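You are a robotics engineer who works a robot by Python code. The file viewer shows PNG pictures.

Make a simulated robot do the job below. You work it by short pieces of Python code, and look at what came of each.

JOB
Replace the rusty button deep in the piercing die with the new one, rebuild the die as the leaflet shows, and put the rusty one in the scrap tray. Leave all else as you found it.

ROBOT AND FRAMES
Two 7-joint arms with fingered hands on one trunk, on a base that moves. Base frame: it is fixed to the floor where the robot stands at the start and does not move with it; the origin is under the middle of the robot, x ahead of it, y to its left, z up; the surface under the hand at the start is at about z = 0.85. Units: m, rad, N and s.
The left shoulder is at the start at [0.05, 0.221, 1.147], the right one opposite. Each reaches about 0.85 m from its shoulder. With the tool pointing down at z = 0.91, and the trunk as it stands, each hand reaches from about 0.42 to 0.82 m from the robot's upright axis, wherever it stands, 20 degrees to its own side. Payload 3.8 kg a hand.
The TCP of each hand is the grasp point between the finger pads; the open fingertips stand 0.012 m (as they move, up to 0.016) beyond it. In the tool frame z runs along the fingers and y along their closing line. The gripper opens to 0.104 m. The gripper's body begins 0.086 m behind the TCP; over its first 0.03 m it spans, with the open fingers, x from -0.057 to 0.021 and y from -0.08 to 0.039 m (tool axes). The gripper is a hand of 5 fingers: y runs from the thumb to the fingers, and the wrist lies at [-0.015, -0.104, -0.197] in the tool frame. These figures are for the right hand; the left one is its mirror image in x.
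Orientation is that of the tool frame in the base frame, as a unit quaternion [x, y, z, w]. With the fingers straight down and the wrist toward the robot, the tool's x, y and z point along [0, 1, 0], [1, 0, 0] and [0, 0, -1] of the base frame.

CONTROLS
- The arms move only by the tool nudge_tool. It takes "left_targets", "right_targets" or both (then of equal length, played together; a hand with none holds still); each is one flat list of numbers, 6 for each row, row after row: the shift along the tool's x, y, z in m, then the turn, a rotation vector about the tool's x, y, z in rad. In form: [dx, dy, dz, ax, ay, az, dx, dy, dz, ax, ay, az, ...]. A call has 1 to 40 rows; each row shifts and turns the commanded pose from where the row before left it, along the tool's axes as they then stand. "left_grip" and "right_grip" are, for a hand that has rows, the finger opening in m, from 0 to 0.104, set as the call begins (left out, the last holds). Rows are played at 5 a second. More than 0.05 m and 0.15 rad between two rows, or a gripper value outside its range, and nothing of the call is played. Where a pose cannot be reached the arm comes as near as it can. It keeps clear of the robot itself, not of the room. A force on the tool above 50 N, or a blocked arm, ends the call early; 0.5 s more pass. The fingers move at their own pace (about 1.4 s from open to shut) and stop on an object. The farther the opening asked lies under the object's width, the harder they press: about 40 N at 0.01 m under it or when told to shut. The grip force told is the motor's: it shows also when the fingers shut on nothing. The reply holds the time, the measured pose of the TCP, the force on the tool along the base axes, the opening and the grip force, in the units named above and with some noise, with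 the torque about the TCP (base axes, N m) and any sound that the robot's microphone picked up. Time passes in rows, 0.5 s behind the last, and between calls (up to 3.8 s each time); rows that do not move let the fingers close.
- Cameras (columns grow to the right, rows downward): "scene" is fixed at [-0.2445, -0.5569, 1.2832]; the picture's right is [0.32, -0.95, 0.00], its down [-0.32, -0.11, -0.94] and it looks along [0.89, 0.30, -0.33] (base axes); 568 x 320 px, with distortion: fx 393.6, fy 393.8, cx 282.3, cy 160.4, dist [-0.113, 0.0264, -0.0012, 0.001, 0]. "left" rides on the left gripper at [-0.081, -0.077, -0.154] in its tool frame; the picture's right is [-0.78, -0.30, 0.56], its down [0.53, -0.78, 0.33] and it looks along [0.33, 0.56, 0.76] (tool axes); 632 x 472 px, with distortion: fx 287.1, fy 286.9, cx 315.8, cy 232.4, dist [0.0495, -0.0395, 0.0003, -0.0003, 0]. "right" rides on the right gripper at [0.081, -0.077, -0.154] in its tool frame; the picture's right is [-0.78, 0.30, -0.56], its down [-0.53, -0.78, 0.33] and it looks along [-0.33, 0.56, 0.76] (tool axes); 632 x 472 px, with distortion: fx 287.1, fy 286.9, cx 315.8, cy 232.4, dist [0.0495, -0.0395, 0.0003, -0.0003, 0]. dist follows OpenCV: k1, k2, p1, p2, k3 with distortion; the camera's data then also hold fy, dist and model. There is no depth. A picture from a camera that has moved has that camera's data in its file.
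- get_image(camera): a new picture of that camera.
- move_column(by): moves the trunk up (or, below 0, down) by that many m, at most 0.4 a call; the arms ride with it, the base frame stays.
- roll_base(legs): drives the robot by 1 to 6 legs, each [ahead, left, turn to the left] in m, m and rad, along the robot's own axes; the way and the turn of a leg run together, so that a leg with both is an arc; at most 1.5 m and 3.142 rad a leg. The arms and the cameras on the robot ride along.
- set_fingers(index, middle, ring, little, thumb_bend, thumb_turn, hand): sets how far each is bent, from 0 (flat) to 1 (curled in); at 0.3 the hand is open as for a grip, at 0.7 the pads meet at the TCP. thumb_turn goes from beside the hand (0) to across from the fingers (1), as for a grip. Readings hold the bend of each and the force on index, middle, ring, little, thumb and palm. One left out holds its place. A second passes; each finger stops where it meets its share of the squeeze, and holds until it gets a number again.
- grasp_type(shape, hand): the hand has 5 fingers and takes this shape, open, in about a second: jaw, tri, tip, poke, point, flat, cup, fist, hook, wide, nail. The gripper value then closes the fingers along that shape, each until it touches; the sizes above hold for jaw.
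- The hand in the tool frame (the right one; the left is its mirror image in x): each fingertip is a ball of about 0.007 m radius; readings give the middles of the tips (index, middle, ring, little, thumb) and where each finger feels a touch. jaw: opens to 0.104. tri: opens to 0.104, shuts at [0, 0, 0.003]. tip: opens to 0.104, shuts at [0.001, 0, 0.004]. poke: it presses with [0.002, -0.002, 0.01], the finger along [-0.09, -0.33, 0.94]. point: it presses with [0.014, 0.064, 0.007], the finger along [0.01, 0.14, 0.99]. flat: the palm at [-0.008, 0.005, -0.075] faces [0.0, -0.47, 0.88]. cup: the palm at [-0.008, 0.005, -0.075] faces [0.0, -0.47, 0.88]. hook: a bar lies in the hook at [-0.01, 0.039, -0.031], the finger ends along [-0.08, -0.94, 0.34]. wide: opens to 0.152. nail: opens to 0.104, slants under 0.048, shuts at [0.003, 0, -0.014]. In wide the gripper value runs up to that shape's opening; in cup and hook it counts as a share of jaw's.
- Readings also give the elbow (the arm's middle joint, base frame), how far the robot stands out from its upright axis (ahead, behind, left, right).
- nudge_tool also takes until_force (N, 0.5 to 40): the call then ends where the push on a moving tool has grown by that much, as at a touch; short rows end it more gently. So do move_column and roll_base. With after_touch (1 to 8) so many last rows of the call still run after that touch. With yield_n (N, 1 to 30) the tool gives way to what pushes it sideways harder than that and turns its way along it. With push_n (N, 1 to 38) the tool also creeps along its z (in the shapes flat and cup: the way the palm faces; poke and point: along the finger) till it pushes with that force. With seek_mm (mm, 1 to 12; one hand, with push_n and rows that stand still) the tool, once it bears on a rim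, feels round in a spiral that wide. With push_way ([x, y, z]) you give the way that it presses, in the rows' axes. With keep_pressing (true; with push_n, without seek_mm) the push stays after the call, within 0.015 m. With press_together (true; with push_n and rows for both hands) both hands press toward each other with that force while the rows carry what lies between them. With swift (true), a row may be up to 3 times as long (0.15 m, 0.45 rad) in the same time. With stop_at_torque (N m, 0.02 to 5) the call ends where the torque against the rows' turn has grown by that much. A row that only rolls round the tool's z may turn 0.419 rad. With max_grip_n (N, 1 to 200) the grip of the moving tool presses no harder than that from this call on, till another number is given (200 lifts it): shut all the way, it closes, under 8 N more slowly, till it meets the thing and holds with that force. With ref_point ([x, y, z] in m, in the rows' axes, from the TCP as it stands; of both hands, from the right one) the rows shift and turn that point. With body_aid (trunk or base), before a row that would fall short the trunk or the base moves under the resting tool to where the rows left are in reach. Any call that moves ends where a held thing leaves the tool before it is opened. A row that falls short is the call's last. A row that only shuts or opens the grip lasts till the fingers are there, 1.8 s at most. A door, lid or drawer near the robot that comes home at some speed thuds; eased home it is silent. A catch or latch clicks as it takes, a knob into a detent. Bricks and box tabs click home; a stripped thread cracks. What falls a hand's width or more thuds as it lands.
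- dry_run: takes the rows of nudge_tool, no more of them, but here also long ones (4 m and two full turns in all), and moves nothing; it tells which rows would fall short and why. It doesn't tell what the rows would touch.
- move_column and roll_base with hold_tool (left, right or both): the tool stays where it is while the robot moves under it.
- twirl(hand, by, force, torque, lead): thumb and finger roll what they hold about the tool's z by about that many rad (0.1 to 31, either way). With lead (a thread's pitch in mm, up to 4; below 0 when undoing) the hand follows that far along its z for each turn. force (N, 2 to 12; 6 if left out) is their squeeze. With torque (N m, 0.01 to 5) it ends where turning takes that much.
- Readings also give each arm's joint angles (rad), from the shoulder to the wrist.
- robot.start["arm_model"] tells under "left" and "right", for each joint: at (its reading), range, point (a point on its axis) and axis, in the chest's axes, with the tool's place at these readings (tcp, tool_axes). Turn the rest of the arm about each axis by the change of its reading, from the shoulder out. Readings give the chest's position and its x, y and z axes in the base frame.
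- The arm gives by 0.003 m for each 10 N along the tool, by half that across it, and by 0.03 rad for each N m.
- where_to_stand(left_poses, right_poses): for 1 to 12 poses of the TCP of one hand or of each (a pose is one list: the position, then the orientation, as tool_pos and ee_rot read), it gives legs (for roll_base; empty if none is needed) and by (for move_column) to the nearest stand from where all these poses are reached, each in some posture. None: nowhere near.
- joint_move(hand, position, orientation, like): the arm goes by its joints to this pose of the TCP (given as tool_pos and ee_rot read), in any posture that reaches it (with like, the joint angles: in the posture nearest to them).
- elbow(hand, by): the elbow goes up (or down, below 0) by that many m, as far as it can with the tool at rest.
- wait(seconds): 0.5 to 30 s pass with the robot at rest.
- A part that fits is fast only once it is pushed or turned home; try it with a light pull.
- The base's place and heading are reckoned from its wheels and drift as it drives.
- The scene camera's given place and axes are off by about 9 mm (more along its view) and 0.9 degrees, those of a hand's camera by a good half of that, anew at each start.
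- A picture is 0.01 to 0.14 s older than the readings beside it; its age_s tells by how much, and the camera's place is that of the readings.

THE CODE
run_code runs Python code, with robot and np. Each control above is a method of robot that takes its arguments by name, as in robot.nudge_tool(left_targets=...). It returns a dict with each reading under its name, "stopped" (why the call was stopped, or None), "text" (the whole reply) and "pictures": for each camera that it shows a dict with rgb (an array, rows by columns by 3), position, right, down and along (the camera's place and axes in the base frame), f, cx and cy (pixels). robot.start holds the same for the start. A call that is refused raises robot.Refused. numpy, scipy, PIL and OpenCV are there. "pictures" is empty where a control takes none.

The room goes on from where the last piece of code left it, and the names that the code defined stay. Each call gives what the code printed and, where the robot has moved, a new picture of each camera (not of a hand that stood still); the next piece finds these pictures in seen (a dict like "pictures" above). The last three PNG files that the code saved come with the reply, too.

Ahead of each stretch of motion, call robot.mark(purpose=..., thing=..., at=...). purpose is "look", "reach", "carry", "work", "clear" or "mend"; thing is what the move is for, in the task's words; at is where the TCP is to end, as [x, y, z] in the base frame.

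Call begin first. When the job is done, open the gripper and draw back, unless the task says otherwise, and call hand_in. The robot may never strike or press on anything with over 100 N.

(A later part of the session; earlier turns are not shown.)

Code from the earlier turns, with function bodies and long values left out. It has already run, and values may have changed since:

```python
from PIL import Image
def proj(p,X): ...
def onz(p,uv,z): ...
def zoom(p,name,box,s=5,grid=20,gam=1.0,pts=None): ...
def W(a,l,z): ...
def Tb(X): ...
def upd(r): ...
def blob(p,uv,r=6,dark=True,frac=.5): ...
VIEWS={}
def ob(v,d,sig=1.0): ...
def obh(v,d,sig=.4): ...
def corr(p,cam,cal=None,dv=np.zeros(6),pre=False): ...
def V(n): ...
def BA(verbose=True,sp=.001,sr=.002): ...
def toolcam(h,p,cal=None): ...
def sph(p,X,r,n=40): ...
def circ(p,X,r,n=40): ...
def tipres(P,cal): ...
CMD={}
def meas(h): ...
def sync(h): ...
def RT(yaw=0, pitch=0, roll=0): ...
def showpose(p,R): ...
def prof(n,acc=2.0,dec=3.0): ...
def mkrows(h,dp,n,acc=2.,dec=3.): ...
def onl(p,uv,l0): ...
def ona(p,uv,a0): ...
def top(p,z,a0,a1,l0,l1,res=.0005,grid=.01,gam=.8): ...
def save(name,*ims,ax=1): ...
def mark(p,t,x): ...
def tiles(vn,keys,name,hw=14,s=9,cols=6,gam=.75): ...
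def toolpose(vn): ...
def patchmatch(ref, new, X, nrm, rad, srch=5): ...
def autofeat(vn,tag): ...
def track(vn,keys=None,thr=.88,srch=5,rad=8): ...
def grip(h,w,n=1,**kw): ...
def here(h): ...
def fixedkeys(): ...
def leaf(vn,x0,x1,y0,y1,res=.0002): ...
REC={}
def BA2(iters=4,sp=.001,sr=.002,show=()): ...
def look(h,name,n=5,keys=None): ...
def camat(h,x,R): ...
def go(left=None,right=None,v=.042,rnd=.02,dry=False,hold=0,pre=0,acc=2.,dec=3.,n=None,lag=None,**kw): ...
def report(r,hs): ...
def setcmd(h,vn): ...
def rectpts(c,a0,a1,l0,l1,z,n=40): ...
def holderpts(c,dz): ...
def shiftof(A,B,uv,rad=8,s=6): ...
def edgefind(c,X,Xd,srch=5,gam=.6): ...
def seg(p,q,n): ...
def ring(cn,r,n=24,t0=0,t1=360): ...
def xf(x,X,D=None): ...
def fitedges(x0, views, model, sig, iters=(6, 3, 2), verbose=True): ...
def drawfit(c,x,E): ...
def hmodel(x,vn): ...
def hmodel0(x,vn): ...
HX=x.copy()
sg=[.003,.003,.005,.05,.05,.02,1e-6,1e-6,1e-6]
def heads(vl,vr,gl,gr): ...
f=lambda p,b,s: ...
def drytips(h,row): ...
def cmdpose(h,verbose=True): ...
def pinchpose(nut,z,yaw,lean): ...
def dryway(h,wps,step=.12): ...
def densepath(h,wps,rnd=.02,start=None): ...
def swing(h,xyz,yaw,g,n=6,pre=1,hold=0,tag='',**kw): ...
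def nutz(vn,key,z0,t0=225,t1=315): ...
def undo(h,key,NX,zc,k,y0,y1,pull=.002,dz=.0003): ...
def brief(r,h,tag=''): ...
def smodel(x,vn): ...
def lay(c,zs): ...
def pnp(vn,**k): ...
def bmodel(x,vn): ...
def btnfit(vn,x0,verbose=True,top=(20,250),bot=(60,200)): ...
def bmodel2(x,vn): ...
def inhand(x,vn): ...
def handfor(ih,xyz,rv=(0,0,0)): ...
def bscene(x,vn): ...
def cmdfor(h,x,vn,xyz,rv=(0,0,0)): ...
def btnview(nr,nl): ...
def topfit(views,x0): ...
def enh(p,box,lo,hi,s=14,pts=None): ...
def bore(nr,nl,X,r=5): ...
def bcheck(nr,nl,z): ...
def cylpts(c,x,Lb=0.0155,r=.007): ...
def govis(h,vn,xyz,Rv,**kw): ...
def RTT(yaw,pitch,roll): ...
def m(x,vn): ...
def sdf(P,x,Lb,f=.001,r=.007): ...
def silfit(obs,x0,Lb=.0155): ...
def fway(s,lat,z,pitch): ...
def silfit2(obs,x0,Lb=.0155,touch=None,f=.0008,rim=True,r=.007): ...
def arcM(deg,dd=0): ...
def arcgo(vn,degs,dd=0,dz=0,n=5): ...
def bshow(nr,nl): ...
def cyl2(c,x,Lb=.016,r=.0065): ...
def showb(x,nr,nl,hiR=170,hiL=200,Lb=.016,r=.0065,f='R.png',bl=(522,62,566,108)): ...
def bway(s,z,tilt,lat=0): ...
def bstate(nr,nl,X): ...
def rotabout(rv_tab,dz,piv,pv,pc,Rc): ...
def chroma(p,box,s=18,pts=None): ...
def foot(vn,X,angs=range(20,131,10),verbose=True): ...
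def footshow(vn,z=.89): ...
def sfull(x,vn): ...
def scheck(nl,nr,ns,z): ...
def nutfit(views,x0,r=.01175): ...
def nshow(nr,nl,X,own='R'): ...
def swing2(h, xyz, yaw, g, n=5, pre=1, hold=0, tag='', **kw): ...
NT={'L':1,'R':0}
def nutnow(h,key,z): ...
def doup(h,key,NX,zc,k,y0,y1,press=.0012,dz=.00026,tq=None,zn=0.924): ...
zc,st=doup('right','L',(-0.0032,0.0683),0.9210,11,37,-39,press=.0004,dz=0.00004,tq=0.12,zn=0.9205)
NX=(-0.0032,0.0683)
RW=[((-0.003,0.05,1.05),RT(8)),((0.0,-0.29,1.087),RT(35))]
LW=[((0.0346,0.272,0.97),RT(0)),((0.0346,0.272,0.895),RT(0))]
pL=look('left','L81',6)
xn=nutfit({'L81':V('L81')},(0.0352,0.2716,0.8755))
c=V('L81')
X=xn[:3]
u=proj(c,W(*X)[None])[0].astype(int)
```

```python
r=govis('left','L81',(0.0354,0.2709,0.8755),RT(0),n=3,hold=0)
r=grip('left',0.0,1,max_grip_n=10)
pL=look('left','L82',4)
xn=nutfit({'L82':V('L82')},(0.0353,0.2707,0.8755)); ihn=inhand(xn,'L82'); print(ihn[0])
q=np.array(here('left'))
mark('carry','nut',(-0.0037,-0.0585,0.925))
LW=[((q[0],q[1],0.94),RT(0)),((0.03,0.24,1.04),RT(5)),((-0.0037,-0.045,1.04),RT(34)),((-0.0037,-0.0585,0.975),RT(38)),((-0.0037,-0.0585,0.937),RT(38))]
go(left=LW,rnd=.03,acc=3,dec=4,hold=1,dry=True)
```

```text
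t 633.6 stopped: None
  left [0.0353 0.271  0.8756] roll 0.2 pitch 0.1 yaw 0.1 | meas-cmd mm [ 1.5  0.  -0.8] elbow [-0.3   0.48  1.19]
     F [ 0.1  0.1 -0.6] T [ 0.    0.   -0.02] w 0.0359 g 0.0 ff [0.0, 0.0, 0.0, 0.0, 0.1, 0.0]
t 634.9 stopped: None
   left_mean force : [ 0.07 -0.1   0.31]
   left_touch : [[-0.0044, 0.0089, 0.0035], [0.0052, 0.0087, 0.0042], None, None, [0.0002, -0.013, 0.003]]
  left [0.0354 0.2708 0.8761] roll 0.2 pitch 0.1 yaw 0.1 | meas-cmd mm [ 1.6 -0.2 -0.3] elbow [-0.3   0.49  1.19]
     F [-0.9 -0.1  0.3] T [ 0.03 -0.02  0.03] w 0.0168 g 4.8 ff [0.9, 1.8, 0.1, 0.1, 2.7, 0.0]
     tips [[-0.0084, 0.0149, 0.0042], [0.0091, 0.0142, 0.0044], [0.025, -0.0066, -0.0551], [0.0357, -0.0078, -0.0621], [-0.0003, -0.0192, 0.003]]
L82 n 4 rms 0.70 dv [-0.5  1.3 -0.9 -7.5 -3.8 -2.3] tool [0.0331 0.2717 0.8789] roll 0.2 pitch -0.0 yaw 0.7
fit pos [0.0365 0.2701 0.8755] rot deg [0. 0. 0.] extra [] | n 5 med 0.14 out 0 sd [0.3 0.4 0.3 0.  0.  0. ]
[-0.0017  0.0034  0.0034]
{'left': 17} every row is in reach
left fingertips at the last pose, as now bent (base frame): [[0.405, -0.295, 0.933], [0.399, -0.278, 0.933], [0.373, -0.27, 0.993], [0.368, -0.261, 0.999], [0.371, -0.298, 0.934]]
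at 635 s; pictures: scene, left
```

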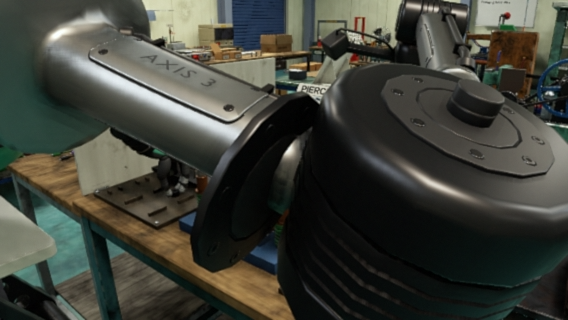

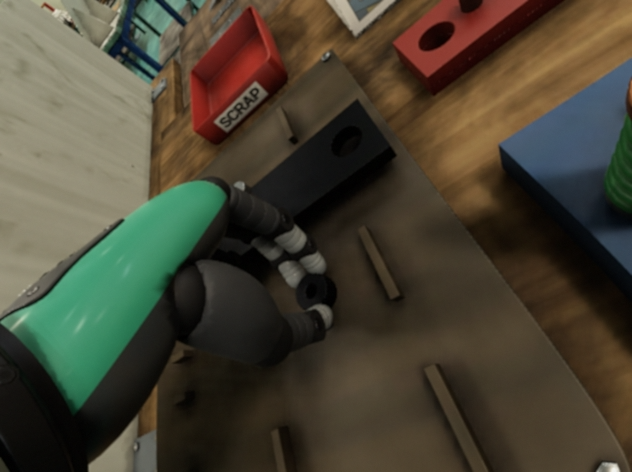

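```python
VIEWS['L82']['obs']={}
r=go(left=LW,rnd=.03,acc=3,dec=4,pre=1,hold=1)
pv=Tb(meas('left')[0]); xn=nshow('R78','L83',(-0.003,-0.0592,pv[2]-0.001))
```

```text
t 639.1 stopped: None
   left_touch : [[-0.006, 0.0098, 0.004], [0.0051, 0.0096, 0.0038], None, None, [0.0, -0.0118, 0.0034]]
  left [-0.0013 -0.0592  0.9365] roll -0.3 pitch 0.2 yaw 38.1 | meas-cmd mm [ 2.4 -0.7 -0.5] elbow [-0.18  0.2   1.18]
     F [-0.   0.1 -0.2] T [0.02 0.01 0.01] w 0.0144 g 9.5 ff [4.9, 6.0, 0.1, 0.1, 9.1, 0.0]
R78 n 37 rms 0.28 dv [-0.5 -1.2  0.9 -1.9 -0.4  1.2] tool [ 0.0018 -0.2895  1.0892] roll 0.1 pitch -0.3 yaw 34.7
L83 n 15 rms 0.36 dv [-0.9 -1.9  0.2 -1.   1.   1. ] tool [ 0.0001 -0.0594  0.9381] roll -0.3 pitch 0.2 yaw 38.1
fit pos [-0.0025 -0.0631  0.942 ] rot deg [1.79 5.65 0.  ] extra [] | n 33 med 0.24 out 0 sd [ 0.1  0.6  0.8 32.7 36.6  0. ]
at 639 s; pictures: scene, left, R.png
```

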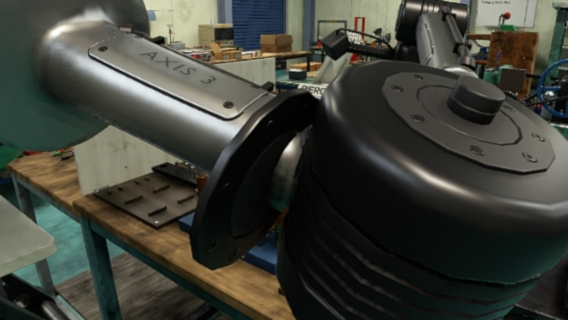

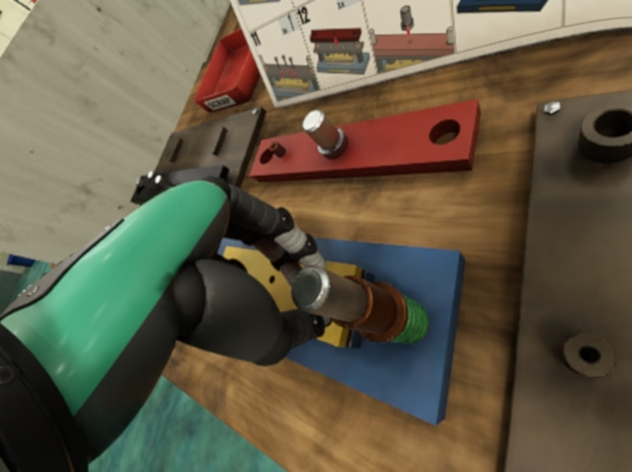

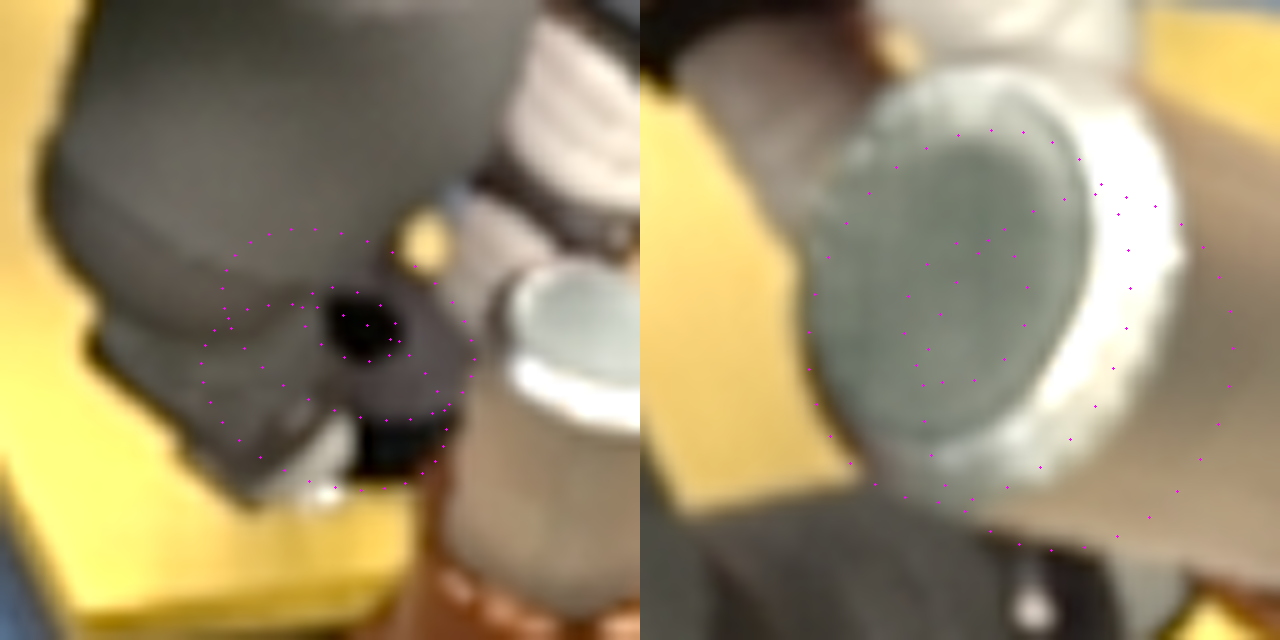

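```python
def nbore(vn,X):
    c=V(vn); u=proj(c,W(*X)[None])[0]
    for i in range(3): u=blob(VIEWS[vn]['p'],u,7)
    P=Tb(onz(c,u,X[2])[0]); print(vn,'bore',np.round(u,1),np.round(P,4)); return P
P=nbore('R78',(0.0,-0.0594,0.9372))
CMD['left']=cmdpose('left')
c=V('R78'); u=proj(c,W(*P)[None])[0].astype(int)
Image.fromarray(enh(VIEWS['R78']['p'],(u[0]-25,u[1]-25,u[0]+25,u[1]+25),0,120,14,np.vstack([circ(c,W(*P),.0116),circ(c,W(*P),.0045,12),circ(c,W(P[0],P[1],P[2]-.0135),.0116)]))).save('R.png')
```

```text
R78 bore [136.8 125.4] [ 0.0001 -0.0605  0.9372]
left cmd [-0.0012 -0.0587  0.937 ] roll -0.1 pitch 0.2 yaw 38.2 | meas [-0.0013 -0.0592  0.9365] roll -0.3 pitch 0.2 yaw 38.1 [1.0001 1.0003 1.    ]
at 639 s; pictures: scene, R.png
```

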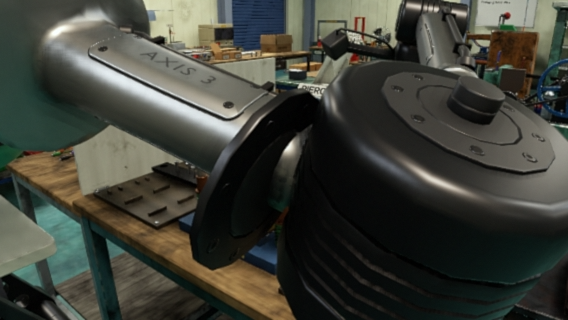

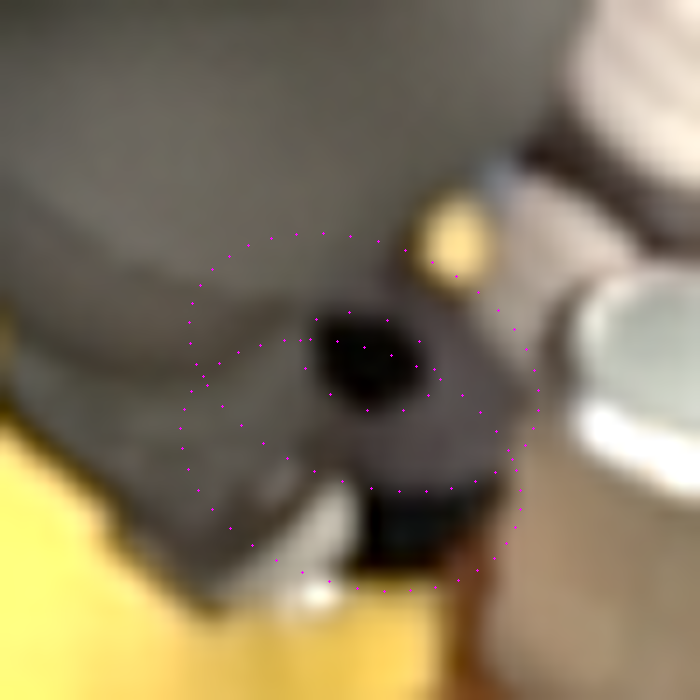

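```python
q=np.array(here('left'))
r=go(left=[(tuple(q+[-0.0027,0.0005,-0.0035]),RT(38,1))],n=3,hold=1)
pR=look('right','R79',6); pL=look('left','L84',4); zt=Tb(toolpose('L84')[0])[2]-0.0008
P=nbore('R79',(-0.003,-0.0594,zt))
```

```text
t 640.0 stopped: None
   left_touch : [[-0.006, 0.0097, 0.0038], [0.0043, 0.01, 0.0033], None, None, [-0.0002, -0.0113, 0.0035]]
  left [-0.003  -0.0594  0.9332] roll -0.4 pitch 0.7 yaw 38.1 | meas-cmd mm [ 0.9 -1.2 -0.3] elbow [-0.18  0.2   1.18]
     F [-0.1  0.1 -1. ] T [0.   0.02 0.01] w 0.0144 g 10.1 ff [4.9, 5.9, 0.1, 0.0, 9.0, 0.1]
R79 n 37 rms 0.24 dv [-0.3 -1.3  0.9 -2.1 -0.8  1.4] tool [ 0.0019 -0.2894  1.0889] roll 0.1 pitch -0.3 yaw 34.7
L84 n 14 rms 0.29 dv [-1.6 -1.1 -0.  -1.4  0.7  2.9] tool [-0.0026 -0.0594  0.9345] roll -0.2 pitch 0.7 yaw 38.1
R79 bore [133.9 127.2] [-0.0025 -0.0601  0.9337]
at 640 s; pictures: scene, left
```

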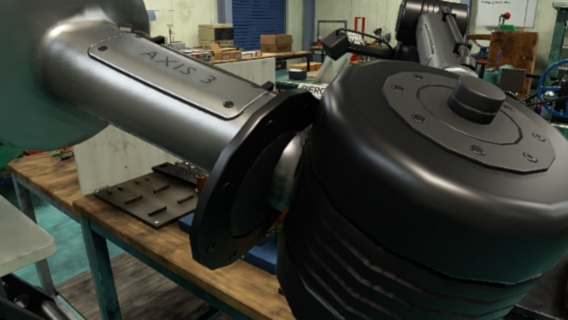

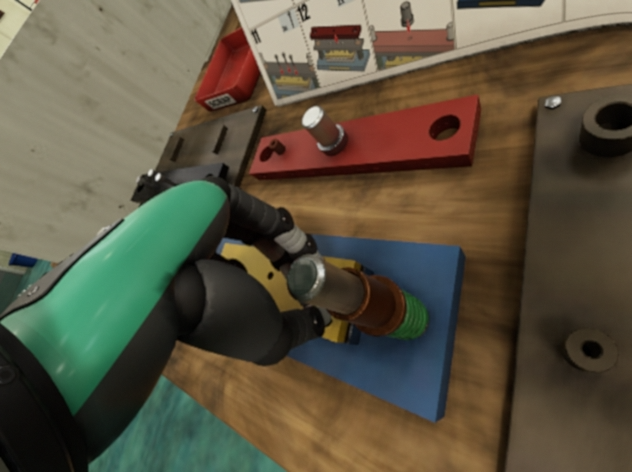

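```python
q=np.array(here('left'))
r=go(left=[(tuple(q+[-0.0001,0.0005,-0.002]),None),(tuple(q+[-0.0001,0.0005,-0.012]),None)],v=.003,rnd=.001,hold=1,until_force=2.5)
pR=look('right','R80',6); pL=look('left','L85',4); zt=Tb(toolpose('L85')[0])[2]-0.0008
P=nbore('R80',(-0.003,-0.0594,zt))
CMD['left']=cmdpose('left')
c=V('R80'); u=proj(c,W(*P)[None])[0].astype(int)
Image.fromarray(enh(VIEWS['R80']['p'],(u[0]-25,u[1]-25,u[0]+25,u[1]+25),0,120,14,np.vstack([circ(c,W(-0.003,-0.0592,.9245),.0116),circ(c,W(-0.003,-0.0592,.911),.0116)]))).save('R.png')
```

```text
t 641.6 stopped: stopped in row 6 (left hand): the force on the tool changed by as much as was asked; the commanded pose now lies on the row's line, as far along as the tool got
   left_touch : [[-0.0061, 0.0094, 0.0038], [0.0059, 0.0085, 0.0036], None, None, [0.0009, -0.0118, 0.003]]
  left [-0.0035 -0.0588  0.9271] roll -0.4 pitch 0.7 yaw 38.1 | meas-cmd mm [ 0.5 -1.1  5.6] elbow [-0.18  0.2   1.18]
     F [ 1.1 -1.8 -0.7] T [ 0.   -0.01  0.01] w 0.0145 g 10.1 ff [5.3, 5.6, 0.0, 0.1, 9.5, 0.0]
R80 n 36 rms 0.25 dv [-0.2 -1.3  1.  -2.3 -0.8  1.2] tool [ 0.0023 -0.2897  1.0886] roll 0.1 pitch -0.3 yaw 34.7
L85 n 12 rms 0.27 dv [ 0.4 -1.9 -0.6 -0.1  0.7  2. ] tool [-0.0027 -0.0591  0.9278] roll -0.3 pitch 0.6 yaw 38.1
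R80 bore [133.  130.4] [-0.0025 -0.06    0.927 ]
left cmd [-0.0039 -0.0577  0.927 ] roll 0.0 pitch 1.0 yaw 38.0 | meas [-0.0035 -0.0588  0.9271] roll -0.4 pitch 0.7 yaw 38.1 [0.9999 0.9999 1.    ]
at 642 s; pictures: scene, left, R.png
```

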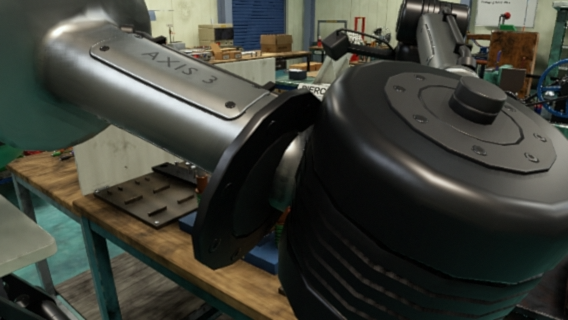

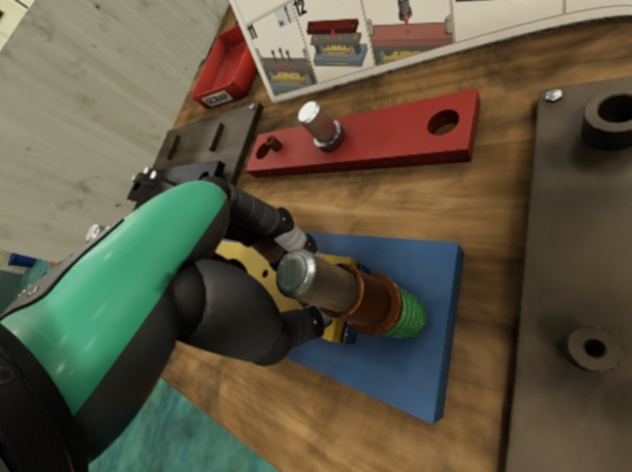

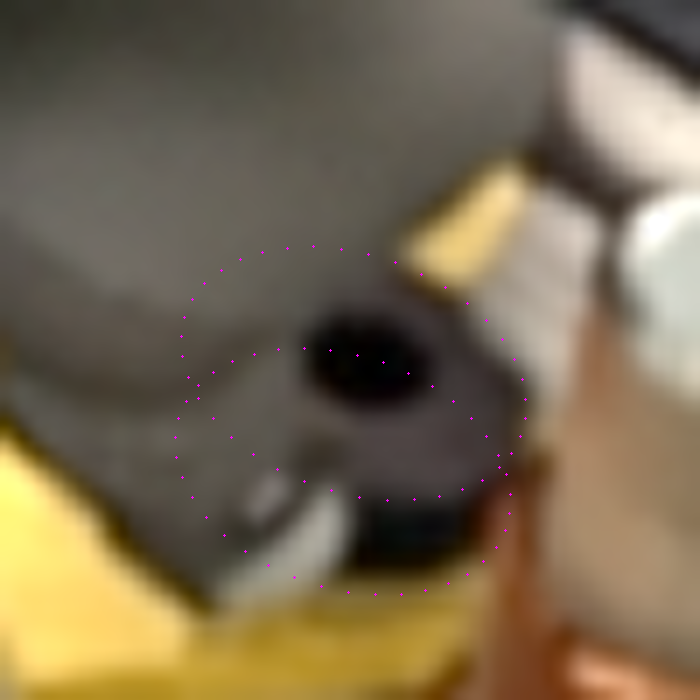

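```python
NXR=(-0.0037,-0.0583)
mark('work','nut',(*NXR,0.920))
r=swing2('left',(*NXR,0.9238),-37,None,n=7,pre=1,tag='t1'); NT['R']=1
print(nutnow('left','R',0.9245))
c=V('last_right'); u=proj(c,W(-0.003,-0.0592,.9245)[None])[0].astype(int)
Image.fromarray(enh(VIEWS['last_right']['p'],(u[0]-25,u[1]-25,u[0]+25,u[1]+25),0,120,14,np.vstack([circ(c,W(-0.003,-0.0592,.9245),.0116),circ(c,W(-0.003,-0.0592,.911),.0116)]))).save('R.png')
```

```text
t1 t 643.6 stop None [-0.0028 -0.0579  0.9266] roll 0.2 pitch 0.2 yaw -36.8 F [ 1.8 -1.   4. ] Tz 0.03 w 0.0144 ff [7.1, 10.1, 0.0, 0.1, 9.0, 0.1] 
0.9246239265163814
at 644 s; pictures: scene, left, R.png
```

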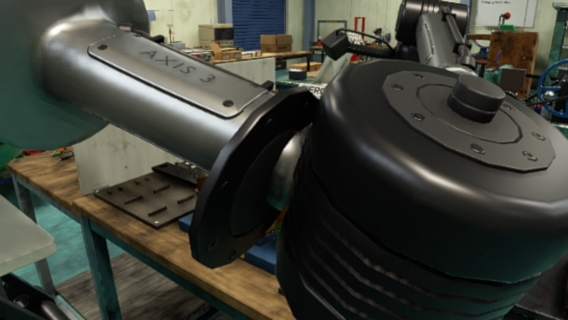

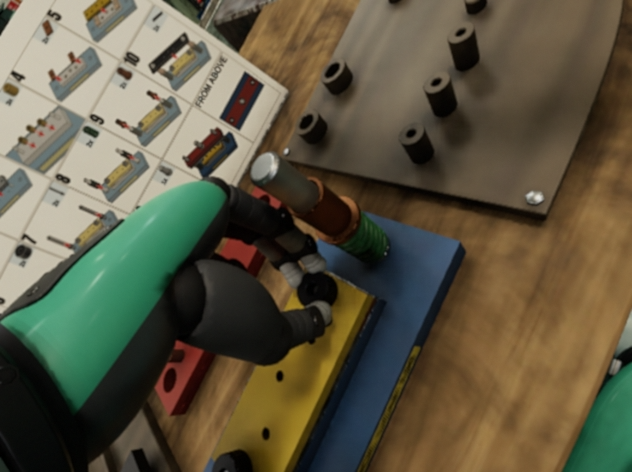

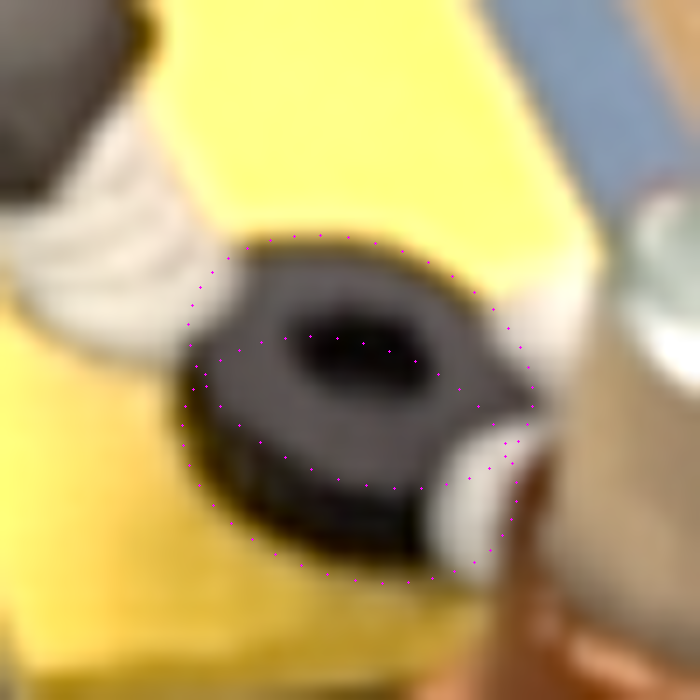

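```python
def doup2(h,key,NX,zc,k,y0,y1,press=.0012,dz=.00023,tq=None,zn=0.924):
    for i in range(k):
        r=swing2(h,(*NX,zc),y0,0.032,tag=None)
        if r['stopped']: return zc,'stopped'
        NT[key]+=1; kw={'stop_at_torque':tq} if tq else {}
        r=swing2(h,(*NX,zc-press),y1,0.0,tag='turn%d'%NT[key],max_grip_n=14,**kw); zc-=dz
        if r['stopped']: return zc,'stopped'
        zn=nutnow(h,key,zn); print('    nut %.4f'%zn)
    return zc,'on'
zc,st=doup2('left','R',(-0.0039,-0.0585),0.9245,5,38,-37,press=.0012,tq=0.13); print(zc,st)
```

```text
turn2 t 649.0 stop None [-0.0044 -0.0592  0.9233] roll 0.2 pitch 0.2 yaw -36.8 F [ 0.8 -0.7  1.3] Tz 0.04 w 0.0154 ff [7.3, 6.7, 0.0, 0.1, 12.6, 0.0] 
    nut 0.9245
turn3 t 653.8 stop None [-0.0035 -0.0583  0.9232] roll 0.2 pitch 0.1 yaw -37.2 F [ 3.2 -0.7  1.7] Tz 0.04 w 0.0119 ff [9.4, 6.4, 0.1, 0.0, 12.9, 0.0] 
    nut 0.9240
turn4 t 658.6 stop None [-0.003  -0.0588  0.9221] roll 0.1 pitch 0.0 yaw -37.3 F [ 1.4 -0.4  0.4] Tz 0.02 w 0.0146 ff [8.3, 7.7, 0.0, 0.0, 12.5, 0.1] 
    nut 0.9239
turn5 t 663.6 stop None [-0.0041 -0.0582  0.9227] roll 0.1 pitch 0.3 yaw -37.2 F [2.1 1.4 2.1] Tz 0.03 w 0.014 ff [7.6, 7.6, 0.0, 0.0, 13.1, 0.0] 
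    nut 0.9237
turn6 t 668.4 stop None [-0.0044 -0.0574  0.923 ] roll 0.1 pitch 0.4 yaw -36.9 F [0.9 0.5 1.6] Tz 0.02 w 0.0123 ff [7.6, 8.4, 0.1, 0.0, 14.3, 0.1] 
    nut 0.9234
0.9233500000000002 on
at 668 s; pictures: scene, left
```

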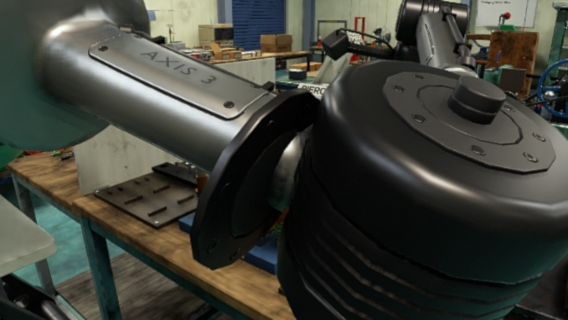

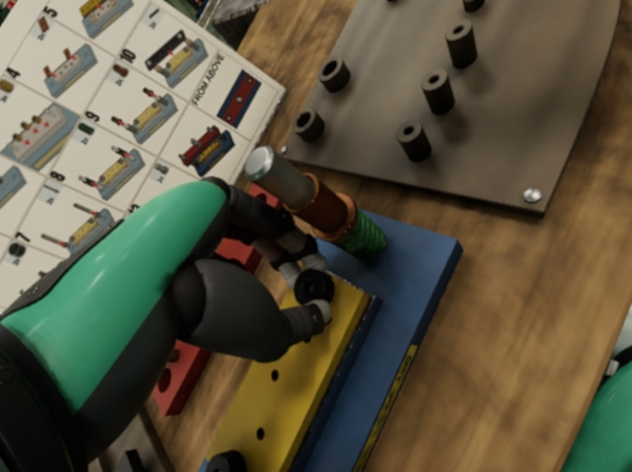

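```python
zc,st=doup2('left','R',(-0.0034,-0.0585),0.9235,11,38,-37,press=.0006,dz=.00024,tq=0.14,zn=0.923); print(zc,st)
if st=='on':
    zc,st=doup2('left','R',(-0.0034,-0.0585),0.9210,8,38,-37,press=.0003,dz=.00003,tq=0.14,zn=0.9205); print(zc,st)
```

```text
turn7 t 673.6 stop None [-0.0017 -0.0577  0.922 ] roll 0.3 pitch 0.1 yaw -37.1 F [ 2.6 -1.1 -0.4] Tz 0.03 w 0.0162 ff [6.8, 5.3, 0.0, 0.1, 10.4, 0.0] 
    nut 0.9233
turn8 t 678.2 stop None [-0.0037 -0.0592  0.9209] roll 0.2 pitch -0.2 yaw -37.0 F [ 1.5 -0.   0.1] Tz 0.02 w 0.013 ff [7.8, 6.1, 0.1, 0.0, 13.7, 0.0] 
    nut 0.9229
turn9 t 682.8 stop None [-0.0024 -0.0595  0.9223] roll -0.0 pitch 0.1 yaw -37.2 F [ 5.1 -1.6  1. ] Tz 0.02 w 0.0146 ff [9.4, 5.1, 0.0, 0.1, 10.3, 0.0] 
    nut 0.9224
turn10 t 687.6 stop None [-0.0038 -0.0588  0.9219] roll -0.1 pitch -0.1 yaw -36.9 F [ 2.3 -1.6 -0.2] Tz 0.02 w 0.0135 ff [8.0, 6.1, 0.0, 0.0, 13.0, 0.0] 
    nut 0.9221
turn11 t 692.7 stop None [-0.0025 -0.0597  0.9219] roll 0.4 pitch 0.2 yaw -37.1 F [ 1.7 -1.8 -0.5] Tz 0.05 w 0.015 ff [8.2, 6.7, 0.0, 0.1, 11.5, 0.1] 
    nut 0.9221
turn12 t 697.6 stop None [-0.0033 -0.0588  0.921 ] roll 0.1 pitch -0.1 yaw -36.9 F [ 1.2 -0.4  1.2] Tz 0.03 w 0.0147 ff [5.4, 7.1, 0.0, 0.0, 9.8, 0.1] 
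    nut 0.9220
turn13 t 702.5 stop None [-0.003  -0.0589  0.9196] roll 0.1 pitch 0.0 yaw -37.1 F [ 0.8 -1.   2.1] Tz 0.02 w 0.0139 ff [9.0, 8.2, 0.0, 0.1, 12.6, 0.1] 
    nut 0.9217
turn14 t 707.1 stop None [-0.0024 -0.0583  0.9204] roll 0.2 pitch 0.1 yaw -37.5 F [ 3.6 -0.2 -0.6] Tz 0.08 w 0.0131 ff [9.5, 6.1, 0.1, 0.0, 11.4, 0.1] 
    nut 0.9213
turn15 t 711.8 stop None [-0.0046 -0.0601  0.92  ] roll 0.2 pitch 0.1 yaw -36.9 F [-0.3  0.2  0.8] Tz -0.01 w 0.0139 ff [7.1, 5.4, 0.0, 0.1, 11.5, 0.0] 
    nut 0.9210
turn16 t 716.9 stop None [-0.0043 -0.0588  0.9189] roll 0.1 pitch 0.0 yaw -36.9 F [ 0.3 -1.6  1.7] Tz 0.03 w 0.0158 ff [6.9, 7.2, 0.0, 0.1, 13.1, 0.1] 
    nut 0.9208
turn17 t 721.4 stop None [-0.003  -0.0596  0.9196] roll 0.4 pitch 0.2 yaw -37.3 F [ 2.1 -2.5  0.5] Tz 0.02 w 0.0131 ff [8.6, 6.6, 0.0, 0.0, 11.8, 0.0] 
    nut 0.9206
0.9208599999999998 on
turn18 t 726.1 stop None [-0.0038 -0.058   0.9183] roll 0.4 pitch -0.0 yaw -37.2 F [ 2.5 -0.6  0. ] Tz 0.07 w 0.0167 ff [7.3, 6.9, 0.0, 0.0, 11.0, 0.0] 
    nut 0.9203
turn19 t 731.0 stop None [-0.0035 -0.0595  0.9207] roll 0.4 pitch 0.2 yaw -37.2 F [ 3.8 -1.2 -0.2] Tz 0.02 w 0.0149 ff [9.1, 6.7, 0.1, 0.0, 11.1, 0.1] 
    nut 0.9198
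turn20 t 736.0 stop None [-0.0029 -0.059   0.9196] roll 0.3 pitch -0.0 yaw -37.1 F [ 0.7 -1.6  0.1] Tz 0.03 w 0.0168 ff [8.4, 9.0, 0.1, 0.1, 12.1, 0.0] 
    nut 0.9197
turn21 t 741.0 stop stopped in row 6 (left hand): the torque grew by the amount asked; the commanded pose is now the measured one [-0.003  -0.0567  0.9204] roll 0.3 pitch 0.2 yaw -36.4 F [ 3.3  0.3 -0.8] Tz 0.22 w 0.0158 ff [7.1, 10.7, 0.1, 0.0, 11.8, 0.0] 
0.9208800000000001 stopped
at 741 s; pictures: scene, left
```

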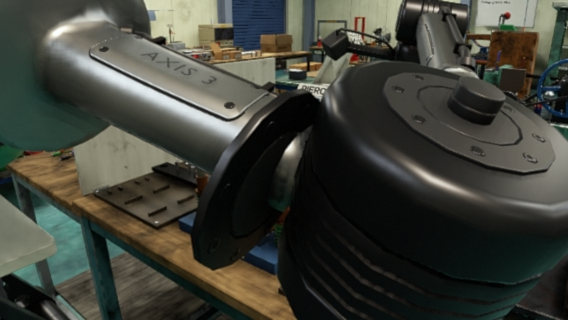

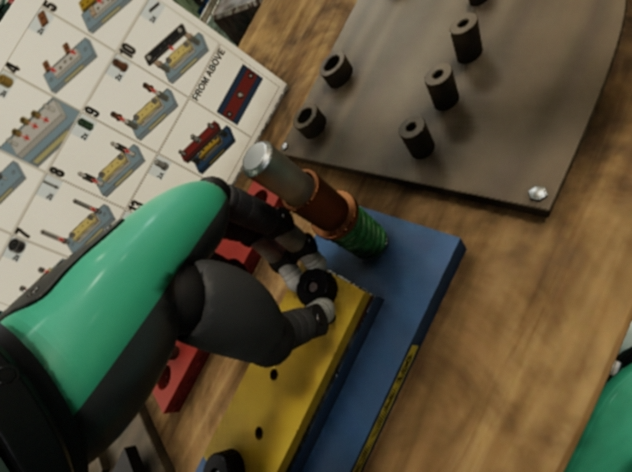

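```python
print(HX,sg)
for k in('holder_pick','holder_up','holder_top','holder_drop'):
    print(k,{a:(showpose(*b) if isinstance(b,tuple) and len(b)==2 and np.shape(b[1])==(3,3) else b) for a,b in REC[k].items()})
print(nutnow('left','R',0.9197))
xh=np.array(HX,float); xh[:3]=(0.1165,0.315,0.882)
def hfull(x,vn):
    w,L=x[6],x[7]; return [seg((w,-L+.005,0),(w,L-.005,0),20),seg((-w,-L+.005,0),(-w,L-.005,0),20),seg((-w+.003,-L,0),(w-.003,-L,0),6)]
zoom(VIEWS['L77']['p'],'L.png',(260,180,440,400),5,gam=.5,pts=drawfit(V('L77'),xh,hfull(xh,'L')))
zoom(VIEWS['R75']['p'],'R.png',(190,0,370,180),5,gam=.5,pts=drawfit(V('R75'),xh,hfull(xh,'L')))
```

```text
[-0.0025  0.0041  0.9468 -0.0003  0.     -0.0003  0.0276  0.1312  0.0124] [0.003, 0.003, 0.005, 0.05, 0.05, 0.02, 1e-06, 1e-06, 1e-06]
holder_pick {'vis': '[-0.0013  0.0057  0.9445] roll 0.1 pitch 0.0 yaw 0.3', 'meas': '[-0.0035  0.0065  0.9437] roll 0.2 pitch 0.1 yaw 0.1', 'cmd': '[-0.0022  0.0048  0.9445] roll -0.0 pitch -0.0 yaw 0.0'}
holder_up {'vis': '[-0.0014  0.0044  0.958 ] roll 0.1 pitch -0.3 yaw 0.2', 'x': array([-0.0027,  0.0037,  0.9628,  0.0079, -0.0086, -0.0022,  0.0276,  0.1312,  0.0124]), 'meas': '[-0.0029  0.0041  0.9573] roll 0.2 pitch -0.3 yaw 0.1'}
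holder_top {'vis': '[-0.0015  0.0041  1.0154] roll 0.2 pitch -0.2 yaw 0.2', 'x': array([-0.0028,  0.0034,  1.0201,  0.0196, -0.006 , -0.0024,  0.0276,  0.1312,  0.0124]), 'meas': '[-0.0023  0.005   1.014 ] roll 0.2 pitch -0.3 yaw 0.1'}
holder_drop {'vis': '[0.1166 0.3145 0.879 ] roll 0.1 pitch -0.6 yaw 0.2', 'meas': '[0.1157 0.3154 0.8791] roll 0.1 pitch -0.5 yaw 0.1'}
0.9198190755140093
at 741 s; pictures: L.png, R.png
```

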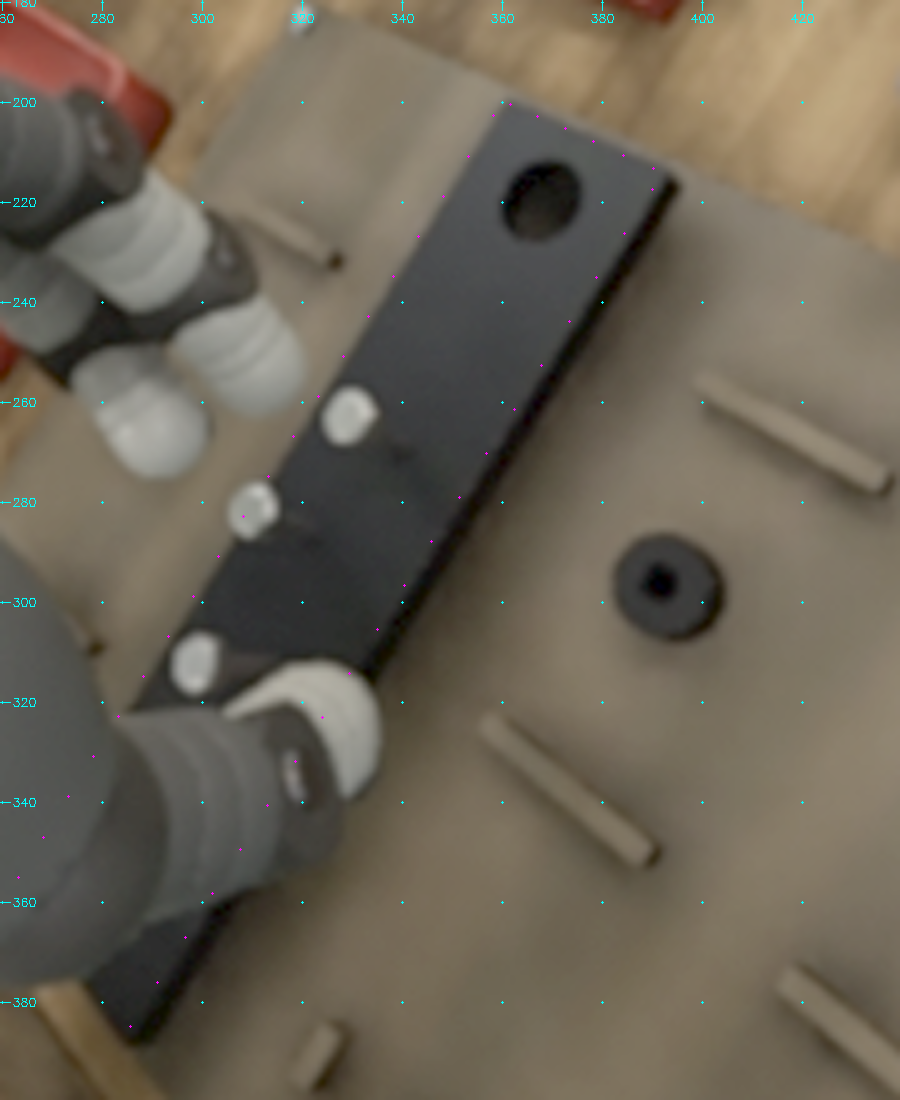

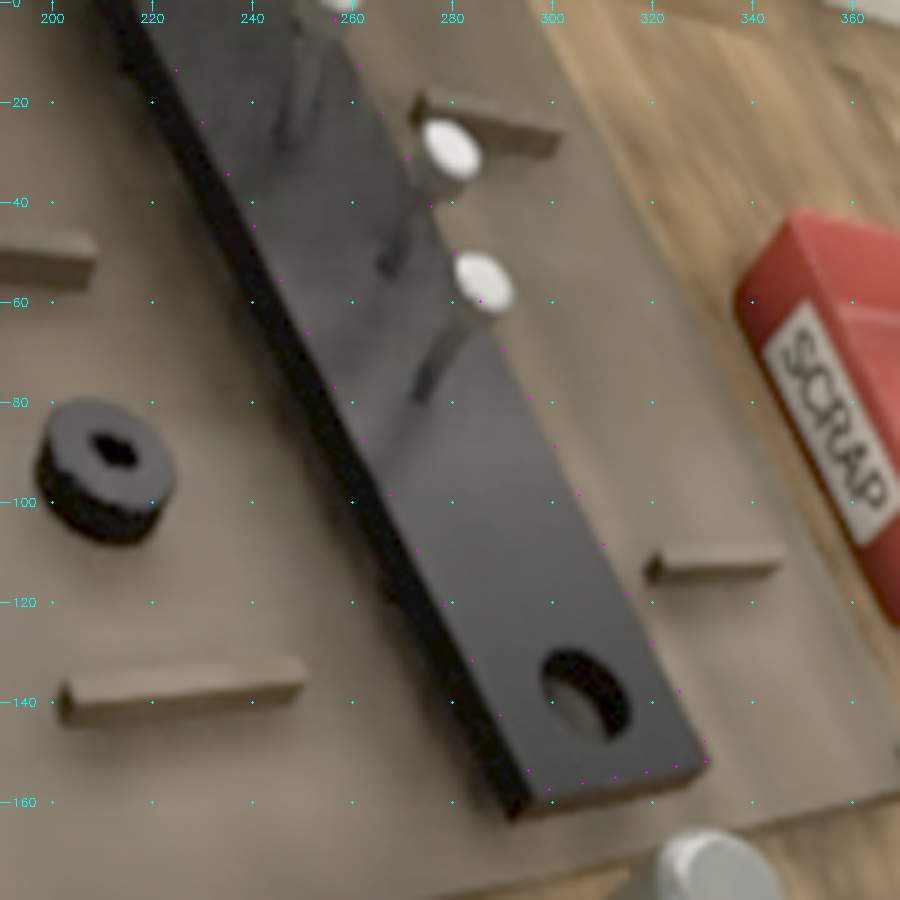

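```python
xh=fitedges(xh,{'L77':V('L77'),'R75':V('R75')},lambda x,v:[seg((x[6],-.125,0),(x[6],-.05,0),10),seg((-x[6],-.125,-x[8]),(-x[6],-.0,-x[8]),14),seg((-.02,-x[7],0),(.02,-x[7],0),6)] if v[0]=='L' else [seg((x[6],-.125,0),(x[6],-.05,0),10),seg((-x[6],-.125,-x[8]),(-x[6],.04,-x[8]),14),seg((-.02,-x[7],-x[8]),(.02,-x[7],-x[8]),6)],[.003,.003,.002,.003,.003,.02,1e-6,1e-6,1e-6],iters=(3,2,1.5))
HP=xh.copy()
mark('clear','nut',(-0.003,-0.056,0.95))
r=go(left=[((-0.0034,-0.056,0.95),RT(-30))],n=3,pre=2,left_grip=0.032)
mark('reach','punch holder',(0.1158,0.3142,0.8785))
LW=[((-0.003,-0.04,1.045),RT(-20)),((0.06,0.2,1.045),RT(-5)),((0.1158,0.3142,1.01),RT(0)),((0.1158,0.3142,0.915),RT(0))]
RW=[((0.06,-0.315,1.085),RT(42))]
go(left=LW,right=RW,rnd=.04,hold=1,dry=True)
```

```text
fit pos [0.1148 0.3138 0.8825] rot deg [-0.04 -0.03  0.21] extra [0.0276 0.1312 0.0124] | n 53 med 0.1 out 0 sd [0.4 0.2 0.4 2.9 2.9 3.3 0.  0.  0. ]
t 743.2 stopped: None
  left [-0.0035 -0.0575  0.9501] roll 0.1 pitch 0.1 yaw -30.2 | meas-cmd mm [-0.1 -1.5  0.1] elbow [-0.18  0.32  1.21]
     F [-0.2 -0.3  0.2] T [ 0.   -0.01  0.03] w 0.0339 g 0.1 ff [0.0, 0.0, 0.0, 0.1, 0.1, 0.0]
{'left': 17, 'right': 2} every row is in reach
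left fingertips at the last pose, as now bent (base frame): [[0.634, 0.013, 0.912], [0.64, 0.028, 0.911], [0.616, 0.053, 0.97], [0.618, 0.064, 0.977], [0.592, 0.034, 0.913]]
right fingertips at the last pose, as now bent (base frame): [[0.386, -0.538, 1.081], [0.393, -0.554, 1.081], [0.372, -0.581, 1.142], [0.376, -0.591, 1.147], [0.346, -0.565, 1.083]]
at 743 s; pictures: scene, left
```

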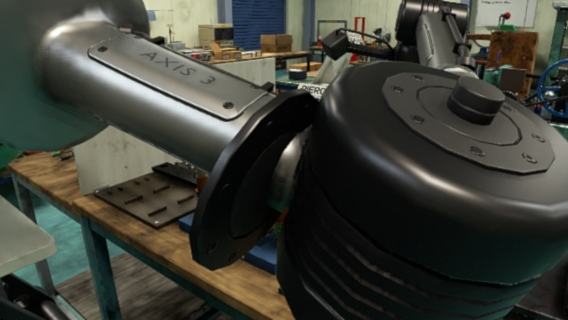

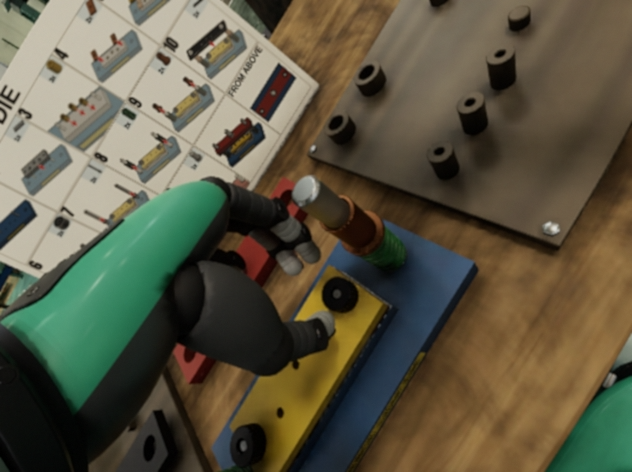

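```python
LW[-1]=((0.1145,0.3142,0.915),RT(0.2)); LW[-2]=((0.1145,0.3142,1.01),RT(0.2))
r=go(left=LW,right=RW,rnd=.04,hold=1,n=17,left_grip=0.068)
pL=look('left','L86',8); pR=look('right','R81',5)
xh=fitedges(HP,{'L86':V('L86')},hmodel,[.003,.003,.0005,.003,.003,.02,1e-6,1e-6,1e-6],iters=(3,2,1.5)); print(inhand(xh,'L86')[0])
zoom(pL,'L.png',(180,130,520,420),3,gam=.6,pts=drawfit(V('L86'),xh,hmodel(xh,'L')))
```

```text
t 747.2 stopped: None
  left [0.1138 0.315  0.9144] roll 0.3 pitch -0.2 yaw 0.3 | meas-cmd mm [-0.7  0.8 -0.6] elbow [-0.26  0.47  1.23]
     F [ 0.5 -0.4  0. ] T [-0.   -0.03 -0.01] w 0.0696 g 0.1 ff [0.0, 0.1, 0.1, 0.0, 0.1, 0.0]
  right [ 0.0611 -0.3151  1.0859] roll 0.2 pitch -0.3 yaw 41.8 | meas-cmd mm [ 1.1 -0.1  0.9] elbow [-0.32 -0.43  1.19]
     F [0.4 0.1 0. ] T [0.01 0.01 0.02] w 0.0333 g 0.0 ff [0.0, 0.0, 0.0, 0.1, 0.0, 0.1]
L86 n 3 rms 0.35 dv [-0.2 -0.1 -1.   0.2  0.4 -0.5] tool [0.1128 0.3137 0.9147] roll 0.1 pitch -0.1 yaw 0.4
R81 n 39 rms 0.31 dv [ 0.2 -0.1  0.3 -0.2 -0.8 -0.4] tool [ 0.0611 -0.3138  1.0866] roll 0.3 pitch -0.3 yaw 41.7
fit pos [0.1128 0.3142 0.8842] rot deg [-0.43 -0.05  0.24] extra [0.0276 0.1312 0.0124] | n 49 med 0.03 out 0 sd [0.1 0.1 0.2 2.7 3.  1.4 0.  0.  0. ]
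[0.0005 0.0001 0.0305]
at 747 s; pictures: scene, right, left, L.png
```

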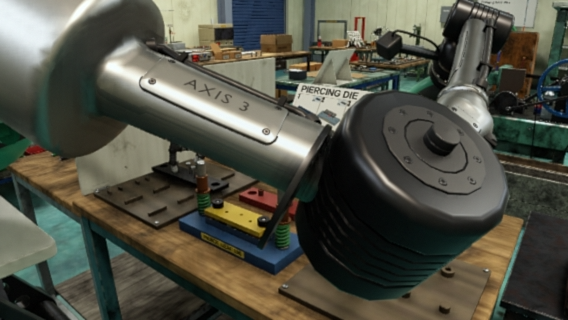

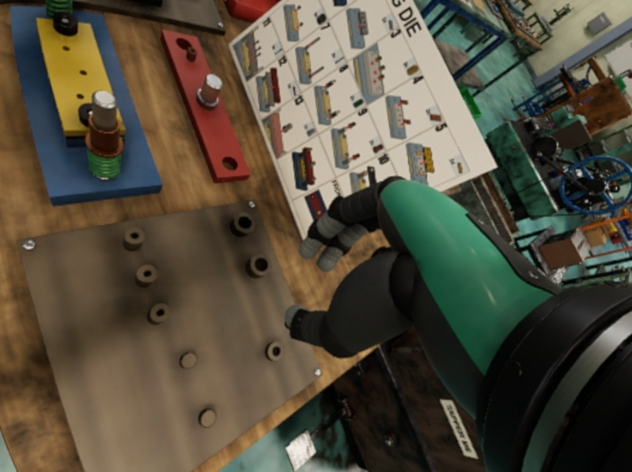

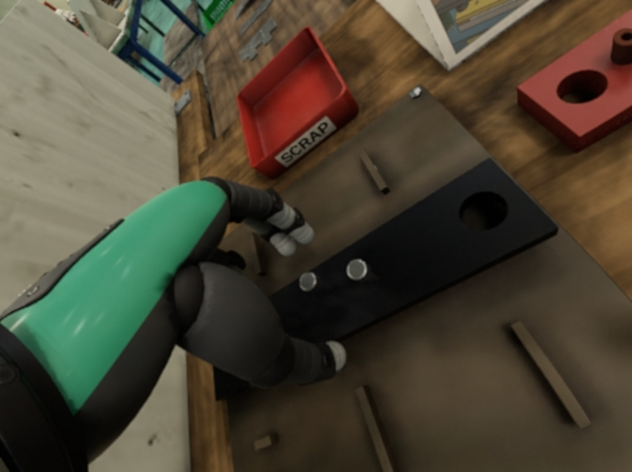

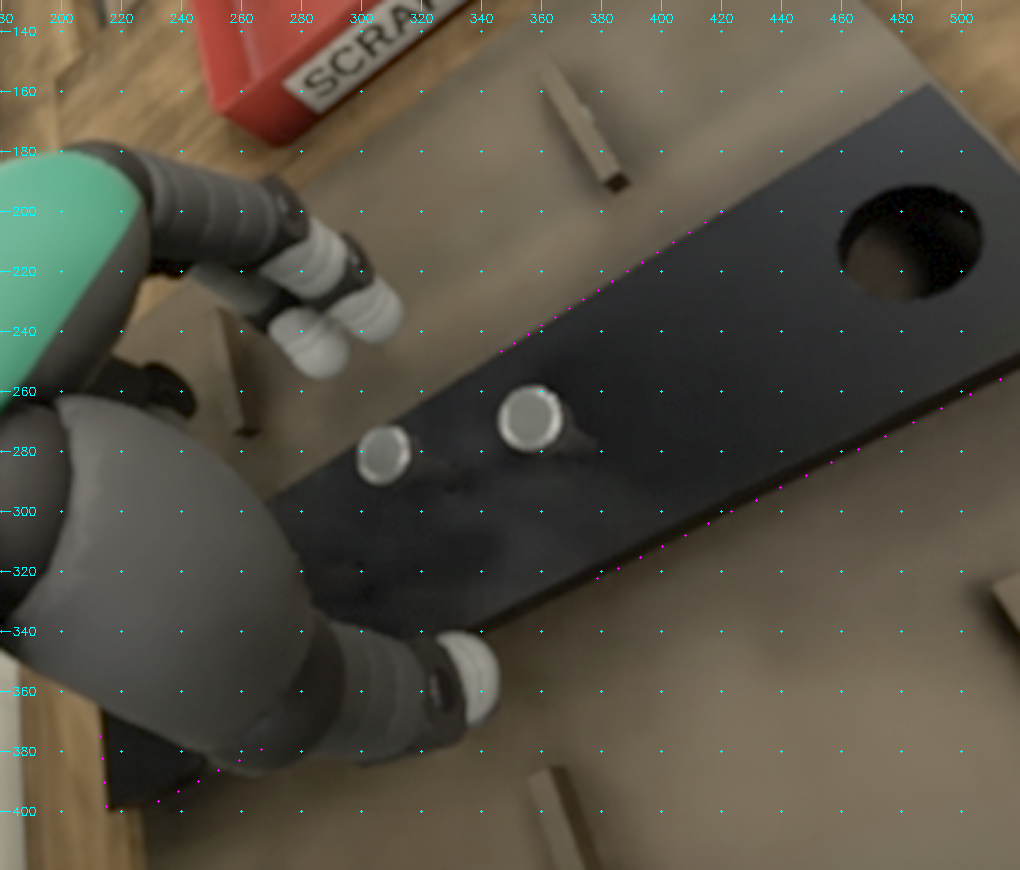

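```python
q=np.array(here('left'))
r=go(left=[(tuple(q+[0.0009,0.0003,-0.035]),RT(0.1))],n=4,hold=1)
pL=look('left','L87',8); VIEWS['L87']['obs']={}
x0=xh.copy(); xh2=fitedges(x0,{'L87':V('L87')},hmodel,[.003,.003,.003,.003,.003,.02,1e-6,1e-6,1e-6],iters=(4,2,1.5)); print(inhand(xh2,'L87')[0])
zoom(pL,'L.png',(180,130,540,420),3,gam=.6,pts=drawfit(V('L87'),xh2,hmodel(xh2,'L')))
```

```text
t 748.2 stopped: None
   left_touch : [None, None, [0.0303, -0.0061, -0.0384], None, None]
  left [0.1149 0.314  0.8793] roll 0.5 pitch -0.1 yaw 0.2 | meas-cmd mm [-0.5 -0.5 -0.7] elbow [-0.26  0.46  1.21]
     F [ 0.6 -0.8  0.7] T [0.07 0.02 0.  ] w 0.0696 g 0.0 ff [0.1, 0.0, 1.6, 0.0, 0.0, 0.0]
L87 n 3 rms 0.10 dv [ 0.1  0.9 -0.  -0.6 -0.1  0.8] tool [0.115  0.3127 0.88  ] roll 0.3 pitch -0.1 yaw 0.3
fit pos [0.1144 0.314  0.8832] rot deg [-0.32 -0.03  0.12] extra [0.0276 0.1312 0.0124] | n 48 med 0.1 out 0 sd [0.1 0.1 0.2 2.1 2.9 1.5 0.  0.  0. ]
[ 0.0013 -0.0006 -0.0032]
at 748 s; pictures: scene, left, L.png
```

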